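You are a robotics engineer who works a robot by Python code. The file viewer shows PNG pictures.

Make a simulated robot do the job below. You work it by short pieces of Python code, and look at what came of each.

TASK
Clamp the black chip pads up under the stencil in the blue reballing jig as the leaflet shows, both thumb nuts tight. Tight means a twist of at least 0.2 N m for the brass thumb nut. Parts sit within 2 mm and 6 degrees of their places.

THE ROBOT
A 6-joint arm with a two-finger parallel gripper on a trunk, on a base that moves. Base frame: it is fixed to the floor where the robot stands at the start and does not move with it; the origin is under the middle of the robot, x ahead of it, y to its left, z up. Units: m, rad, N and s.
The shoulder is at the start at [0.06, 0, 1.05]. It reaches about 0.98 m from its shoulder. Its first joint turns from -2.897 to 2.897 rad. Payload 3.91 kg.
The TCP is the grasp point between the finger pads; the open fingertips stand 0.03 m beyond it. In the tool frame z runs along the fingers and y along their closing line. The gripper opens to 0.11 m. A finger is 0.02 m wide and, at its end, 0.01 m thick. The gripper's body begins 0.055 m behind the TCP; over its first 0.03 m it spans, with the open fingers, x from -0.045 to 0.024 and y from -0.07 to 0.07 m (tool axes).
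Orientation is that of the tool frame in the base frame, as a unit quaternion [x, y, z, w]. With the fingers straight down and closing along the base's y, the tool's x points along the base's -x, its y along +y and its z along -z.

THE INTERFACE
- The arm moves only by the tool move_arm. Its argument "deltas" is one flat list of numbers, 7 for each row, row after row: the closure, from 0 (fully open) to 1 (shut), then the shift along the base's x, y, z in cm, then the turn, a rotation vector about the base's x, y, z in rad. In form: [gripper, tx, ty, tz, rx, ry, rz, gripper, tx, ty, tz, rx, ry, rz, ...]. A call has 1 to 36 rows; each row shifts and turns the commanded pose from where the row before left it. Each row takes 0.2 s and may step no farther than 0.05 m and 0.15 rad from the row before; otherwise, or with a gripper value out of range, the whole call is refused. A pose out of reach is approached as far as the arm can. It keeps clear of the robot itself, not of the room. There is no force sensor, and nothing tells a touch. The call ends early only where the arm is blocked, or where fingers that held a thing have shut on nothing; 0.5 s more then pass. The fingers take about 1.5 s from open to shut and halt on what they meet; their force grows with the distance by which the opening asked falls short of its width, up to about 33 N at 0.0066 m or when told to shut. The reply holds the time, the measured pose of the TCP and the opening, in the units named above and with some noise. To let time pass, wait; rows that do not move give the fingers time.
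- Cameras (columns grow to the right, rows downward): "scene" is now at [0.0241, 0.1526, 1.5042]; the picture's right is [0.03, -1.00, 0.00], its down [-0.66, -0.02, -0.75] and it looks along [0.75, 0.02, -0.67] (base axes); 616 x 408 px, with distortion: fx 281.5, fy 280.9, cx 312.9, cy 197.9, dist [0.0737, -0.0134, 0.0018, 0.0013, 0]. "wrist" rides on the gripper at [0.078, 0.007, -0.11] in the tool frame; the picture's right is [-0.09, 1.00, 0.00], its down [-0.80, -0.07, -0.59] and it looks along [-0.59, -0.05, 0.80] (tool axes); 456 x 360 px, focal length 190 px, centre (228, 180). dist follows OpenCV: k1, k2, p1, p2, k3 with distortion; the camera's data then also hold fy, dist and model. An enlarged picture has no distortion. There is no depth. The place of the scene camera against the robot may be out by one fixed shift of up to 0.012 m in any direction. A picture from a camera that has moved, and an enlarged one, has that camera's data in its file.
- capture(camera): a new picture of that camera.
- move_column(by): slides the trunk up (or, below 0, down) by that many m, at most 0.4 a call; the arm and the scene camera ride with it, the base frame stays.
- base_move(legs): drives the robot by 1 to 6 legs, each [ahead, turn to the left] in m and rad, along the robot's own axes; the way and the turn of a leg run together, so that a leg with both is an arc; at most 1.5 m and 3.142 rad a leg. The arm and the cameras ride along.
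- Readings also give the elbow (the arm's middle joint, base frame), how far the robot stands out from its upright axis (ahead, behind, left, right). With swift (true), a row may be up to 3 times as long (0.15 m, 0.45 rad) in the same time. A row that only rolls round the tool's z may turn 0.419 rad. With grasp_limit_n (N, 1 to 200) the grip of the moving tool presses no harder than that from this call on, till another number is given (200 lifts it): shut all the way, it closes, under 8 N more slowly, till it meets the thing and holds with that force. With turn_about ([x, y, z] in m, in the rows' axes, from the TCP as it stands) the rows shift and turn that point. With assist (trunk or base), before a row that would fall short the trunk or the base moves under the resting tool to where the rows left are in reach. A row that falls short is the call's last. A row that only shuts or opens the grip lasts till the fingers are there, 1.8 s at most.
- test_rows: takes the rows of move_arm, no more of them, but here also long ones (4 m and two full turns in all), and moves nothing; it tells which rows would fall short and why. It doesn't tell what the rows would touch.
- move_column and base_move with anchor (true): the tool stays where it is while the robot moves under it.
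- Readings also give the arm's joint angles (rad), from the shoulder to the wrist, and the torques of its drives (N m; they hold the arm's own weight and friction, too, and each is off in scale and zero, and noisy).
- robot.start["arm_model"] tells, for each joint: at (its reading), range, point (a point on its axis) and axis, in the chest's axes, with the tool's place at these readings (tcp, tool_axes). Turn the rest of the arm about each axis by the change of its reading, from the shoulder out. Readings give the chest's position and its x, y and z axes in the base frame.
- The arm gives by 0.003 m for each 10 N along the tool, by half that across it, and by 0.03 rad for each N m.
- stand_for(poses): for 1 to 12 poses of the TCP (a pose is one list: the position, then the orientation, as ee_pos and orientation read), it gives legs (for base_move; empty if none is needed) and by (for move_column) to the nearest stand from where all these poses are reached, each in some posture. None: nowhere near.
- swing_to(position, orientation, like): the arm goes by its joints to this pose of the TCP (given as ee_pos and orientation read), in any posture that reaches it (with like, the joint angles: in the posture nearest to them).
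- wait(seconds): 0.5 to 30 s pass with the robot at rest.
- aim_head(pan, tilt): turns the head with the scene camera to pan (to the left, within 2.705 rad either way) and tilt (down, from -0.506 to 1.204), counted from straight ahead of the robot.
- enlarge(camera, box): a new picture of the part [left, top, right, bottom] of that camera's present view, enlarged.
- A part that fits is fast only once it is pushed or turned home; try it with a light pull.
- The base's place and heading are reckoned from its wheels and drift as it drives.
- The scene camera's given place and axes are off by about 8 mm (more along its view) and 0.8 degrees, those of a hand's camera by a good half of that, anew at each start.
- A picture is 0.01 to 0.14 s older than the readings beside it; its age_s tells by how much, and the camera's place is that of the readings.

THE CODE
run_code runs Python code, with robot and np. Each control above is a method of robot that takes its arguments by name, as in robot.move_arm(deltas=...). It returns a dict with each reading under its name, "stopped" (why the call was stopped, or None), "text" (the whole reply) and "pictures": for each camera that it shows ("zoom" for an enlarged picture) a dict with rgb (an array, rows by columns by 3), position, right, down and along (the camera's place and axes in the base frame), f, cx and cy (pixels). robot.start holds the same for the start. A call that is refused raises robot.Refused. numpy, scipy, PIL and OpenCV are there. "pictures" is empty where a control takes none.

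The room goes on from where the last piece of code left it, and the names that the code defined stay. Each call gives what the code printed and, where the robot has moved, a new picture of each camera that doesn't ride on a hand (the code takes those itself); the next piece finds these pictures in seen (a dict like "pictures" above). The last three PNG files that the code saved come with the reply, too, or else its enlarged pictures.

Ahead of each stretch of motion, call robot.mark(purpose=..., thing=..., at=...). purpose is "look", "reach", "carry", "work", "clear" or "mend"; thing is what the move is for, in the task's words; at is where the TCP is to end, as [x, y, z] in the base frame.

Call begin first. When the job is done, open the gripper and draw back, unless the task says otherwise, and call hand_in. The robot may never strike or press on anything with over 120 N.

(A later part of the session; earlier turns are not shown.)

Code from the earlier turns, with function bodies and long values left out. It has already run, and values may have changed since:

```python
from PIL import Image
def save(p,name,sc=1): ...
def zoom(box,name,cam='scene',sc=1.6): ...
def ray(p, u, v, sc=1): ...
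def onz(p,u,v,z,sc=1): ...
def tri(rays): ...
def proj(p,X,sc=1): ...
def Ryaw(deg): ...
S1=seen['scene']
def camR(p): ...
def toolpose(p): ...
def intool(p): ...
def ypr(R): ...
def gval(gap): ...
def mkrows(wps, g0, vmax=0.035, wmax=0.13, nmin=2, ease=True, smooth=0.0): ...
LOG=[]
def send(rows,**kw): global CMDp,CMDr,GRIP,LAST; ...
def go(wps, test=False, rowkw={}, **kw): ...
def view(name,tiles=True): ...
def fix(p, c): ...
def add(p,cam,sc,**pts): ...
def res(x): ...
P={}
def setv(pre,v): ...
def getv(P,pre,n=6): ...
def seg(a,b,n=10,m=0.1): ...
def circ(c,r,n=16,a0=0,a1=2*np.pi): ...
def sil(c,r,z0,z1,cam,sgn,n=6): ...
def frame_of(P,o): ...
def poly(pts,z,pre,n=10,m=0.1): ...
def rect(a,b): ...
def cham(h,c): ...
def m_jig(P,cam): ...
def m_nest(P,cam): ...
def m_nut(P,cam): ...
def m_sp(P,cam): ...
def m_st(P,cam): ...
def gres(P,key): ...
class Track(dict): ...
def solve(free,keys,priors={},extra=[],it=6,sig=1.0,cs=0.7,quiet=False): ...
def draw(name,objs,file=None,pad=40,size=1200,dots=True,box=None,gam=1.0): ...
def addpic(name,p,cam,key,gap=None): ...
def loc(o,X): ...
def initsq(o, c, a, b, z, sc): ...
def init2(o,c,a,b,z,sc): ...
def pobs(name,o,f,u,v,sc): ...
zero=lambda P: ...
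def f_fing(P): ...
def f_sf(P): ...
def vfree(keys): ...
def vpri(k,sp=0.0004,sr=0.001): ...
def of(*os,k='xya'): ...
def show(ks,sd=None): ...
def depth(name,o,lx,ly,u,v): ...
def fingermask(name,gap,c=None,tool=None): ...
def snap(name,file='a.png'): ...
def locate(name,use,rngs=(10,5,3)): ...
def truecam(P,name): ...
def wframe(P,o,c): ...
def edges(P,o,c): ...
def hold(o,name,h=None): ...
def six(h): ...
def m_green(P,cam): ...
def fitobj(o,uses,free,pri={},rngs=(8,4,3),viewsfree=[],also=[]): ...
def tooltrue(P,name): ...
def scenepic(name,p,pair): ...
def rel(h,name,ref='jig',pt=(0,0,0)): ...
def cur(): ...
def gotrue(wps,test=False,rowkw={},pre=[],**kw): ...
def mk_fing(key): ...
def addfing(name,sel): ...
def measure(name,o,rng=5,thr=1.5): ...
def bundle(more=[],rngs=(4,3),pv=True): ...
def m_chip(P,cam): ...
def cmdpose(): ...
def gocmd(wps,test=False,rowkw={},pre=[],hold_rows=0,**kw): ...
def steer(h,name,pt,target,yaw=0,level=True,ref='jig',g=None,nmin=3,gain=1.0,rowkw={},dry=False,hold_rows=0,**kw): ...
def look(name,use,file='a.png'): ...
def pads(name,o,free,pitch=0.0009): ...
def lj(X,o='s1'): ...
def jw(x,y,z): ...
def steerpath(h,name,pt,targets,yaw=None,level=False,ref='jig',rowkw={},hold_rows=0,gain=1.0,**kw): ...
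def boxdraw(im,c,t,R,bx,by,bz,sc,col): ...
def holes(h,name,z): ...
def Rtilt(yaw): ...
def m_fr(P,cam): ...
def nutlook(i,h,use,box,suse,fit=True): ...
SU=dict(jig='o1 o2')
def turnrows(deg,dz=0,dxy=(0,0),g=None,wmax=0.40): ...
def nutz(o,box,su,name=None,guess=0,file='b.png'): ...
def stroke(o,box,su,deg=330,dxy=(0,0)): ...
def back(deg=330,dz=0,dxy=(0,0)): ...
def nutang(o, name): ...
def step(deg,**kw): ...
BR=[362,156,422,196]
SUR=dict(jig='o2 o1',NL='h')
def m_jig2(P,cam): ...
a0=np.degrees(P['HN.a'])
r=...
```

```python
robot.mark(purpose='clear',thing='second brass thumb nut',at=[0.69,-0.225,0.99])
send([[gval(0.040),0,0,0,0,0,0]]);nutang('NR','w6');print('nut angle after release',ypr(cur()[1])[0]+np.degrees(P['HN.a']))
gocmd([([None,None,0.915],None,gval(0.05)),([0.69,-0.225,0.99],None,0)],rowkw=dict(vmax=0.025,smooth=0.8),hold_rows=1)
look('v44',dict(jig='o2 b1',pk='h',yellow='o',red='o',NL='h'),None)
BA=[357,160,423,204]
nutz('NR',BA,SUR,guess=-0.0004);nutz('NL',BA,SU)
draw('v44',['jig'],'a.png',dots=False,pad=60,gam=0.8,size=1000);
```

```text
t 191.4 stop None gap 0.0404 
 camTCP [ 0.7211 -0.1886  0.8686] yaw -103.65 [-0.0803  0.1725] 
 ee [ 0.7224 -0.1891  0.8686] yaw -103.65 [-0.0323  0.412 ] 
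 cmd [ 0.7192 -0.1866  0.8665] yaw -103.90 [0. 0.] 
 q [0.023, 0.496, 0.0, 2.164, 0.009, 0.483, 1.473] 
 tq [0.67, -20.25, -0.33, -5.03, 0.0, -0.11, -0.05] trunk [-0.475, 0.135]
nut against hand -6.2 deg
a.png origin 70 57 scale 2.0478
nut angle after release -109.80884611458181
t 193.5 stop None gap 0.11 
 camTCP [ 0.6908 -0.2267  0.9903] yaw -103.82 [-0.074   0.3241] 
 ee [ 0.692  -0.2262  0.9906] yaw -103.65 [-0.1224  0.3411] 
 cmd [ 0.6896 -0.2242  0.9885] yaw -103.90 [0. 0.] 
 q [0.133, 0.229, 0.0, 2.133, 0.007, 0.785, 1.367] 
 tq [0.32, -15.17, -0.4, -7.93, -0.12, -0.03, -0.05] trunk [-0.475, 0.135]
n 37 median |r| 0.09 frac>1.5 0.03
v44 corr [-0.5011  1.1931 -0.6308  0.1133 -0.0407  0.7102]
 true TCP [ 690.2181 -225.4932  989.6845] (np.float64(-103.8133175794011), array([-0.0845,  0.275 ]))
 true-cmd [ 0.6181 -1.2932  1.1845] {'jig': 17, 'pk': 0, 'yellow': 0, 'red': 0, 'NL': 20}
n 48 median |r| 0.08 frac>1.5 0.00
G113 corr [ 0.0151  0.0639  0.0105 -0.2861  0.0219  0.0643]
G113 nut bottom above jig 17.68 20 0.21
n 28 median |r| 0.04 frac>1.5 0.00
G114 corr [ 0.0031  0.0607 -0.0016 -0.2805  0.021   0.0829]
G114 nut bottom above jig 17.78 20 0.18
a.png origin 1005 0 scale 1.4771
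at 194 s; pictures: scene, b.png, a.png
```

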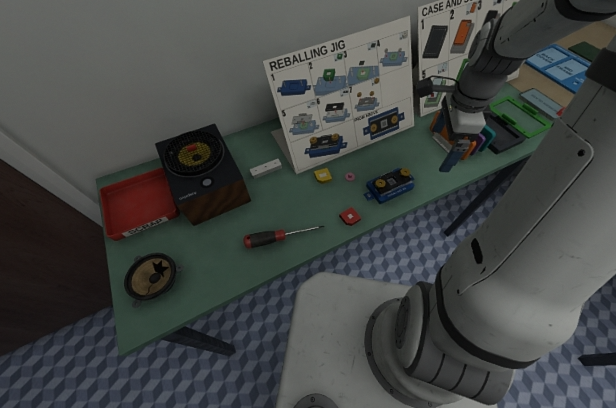

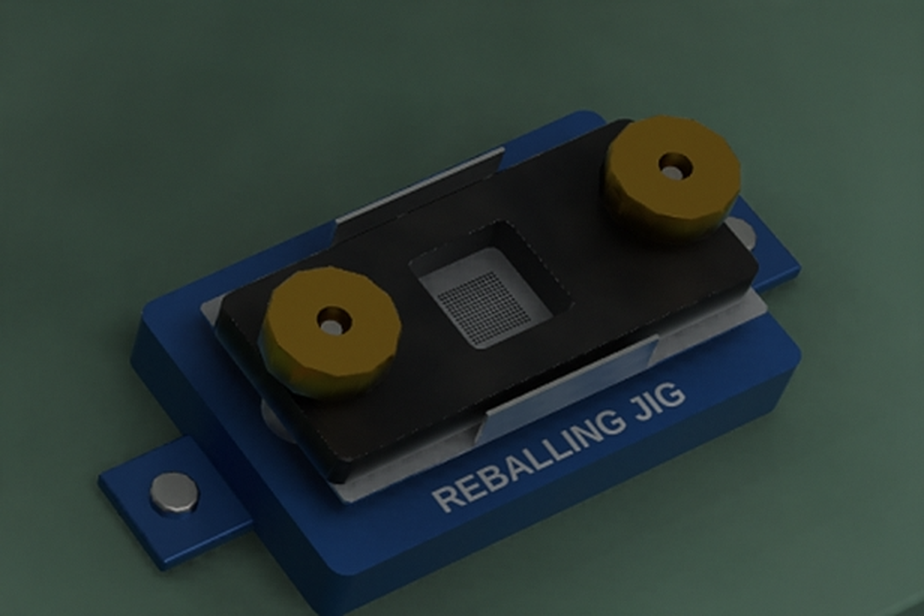

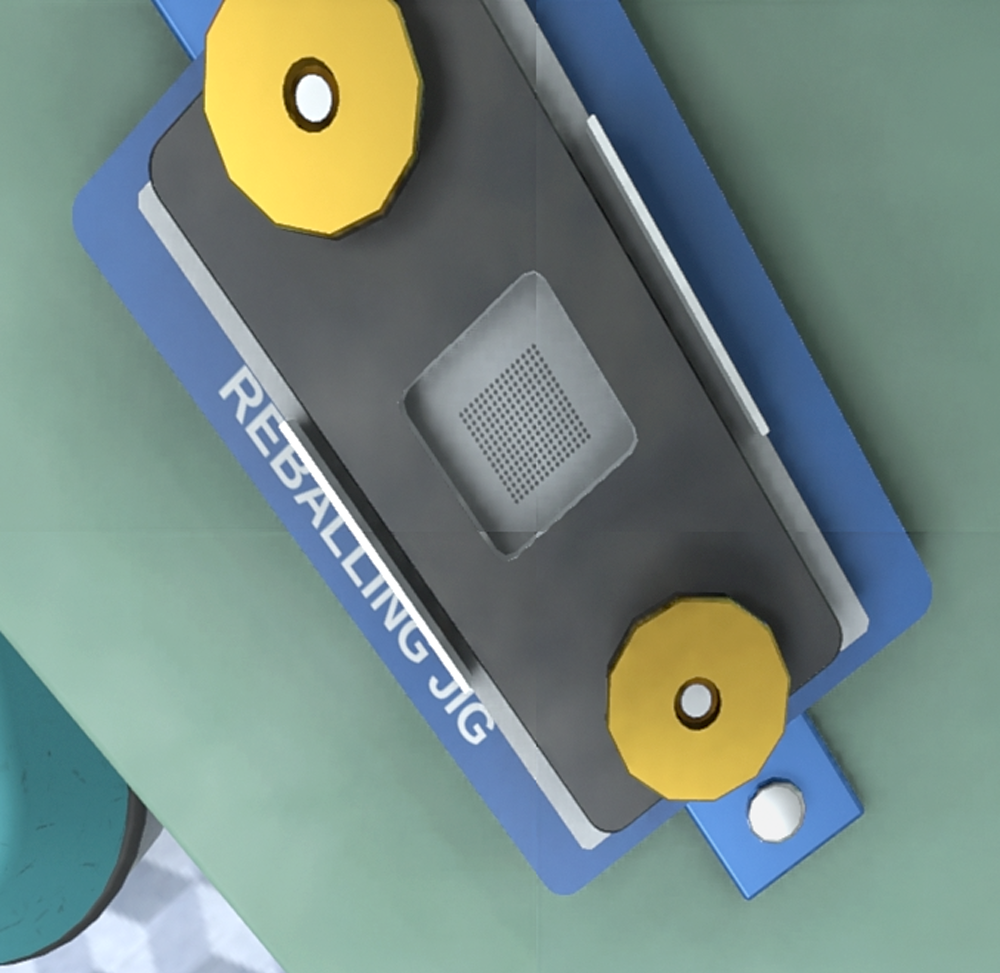

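```python
for o,a in (('NL',2.0),('NR',-109.8)):
    P[o+'.a']=np.radians(a);fitobj(o,dict(v44='',G114=''),[o+'.a'],rngs=(4,2))
S2=robot.capture(camera='scene')['pictures']['scene']
Image.fromarray(np.vstack([S1['rgb'][60:320,80:600],S2['rgb'][60:320,80:600]])).resize((1300,1300),Image.LANCZOS).save('a.png')
print([L['r']['stopped'] for L in LOG if L['r']['stopped']])
```

```text
n 101 median |r| 0.18 frac>1.5 0.00
NL.a=1.94(1.18)
n 108 median |r| 0.17 frac>1.5 0.04
NR.a=-109.86(1.33)
[]
at 194 s; pictures: a.png
```

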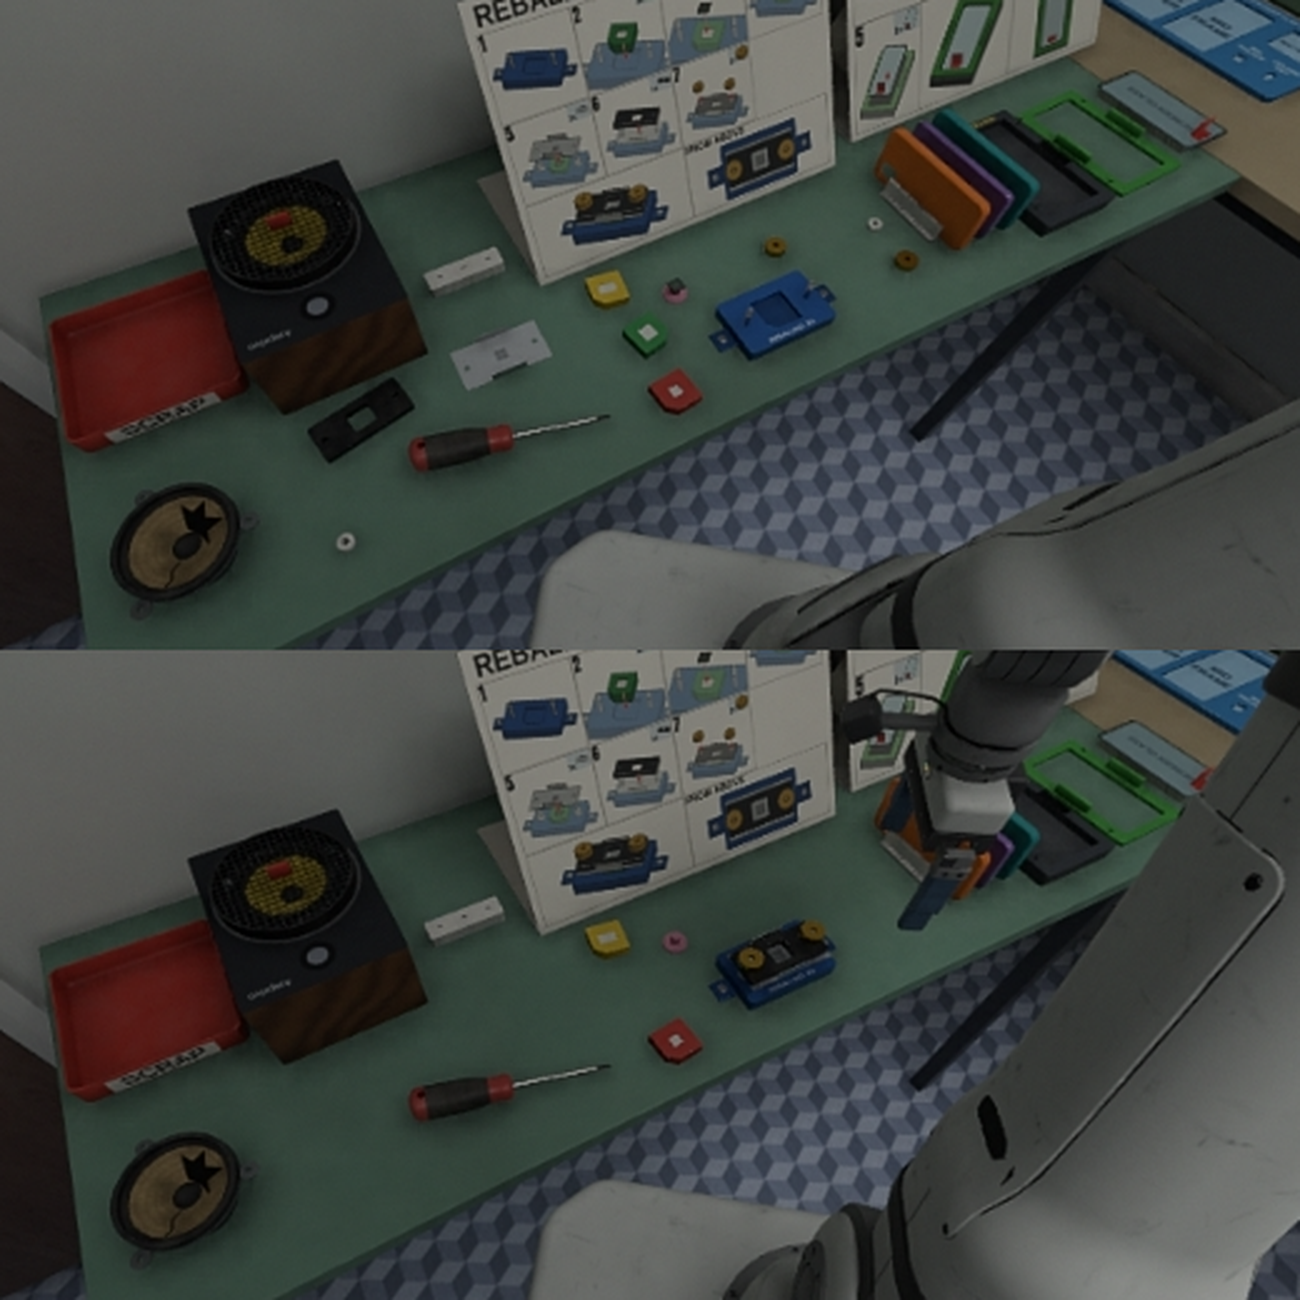

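Request:
hand_in()

```text
Handed in.
```

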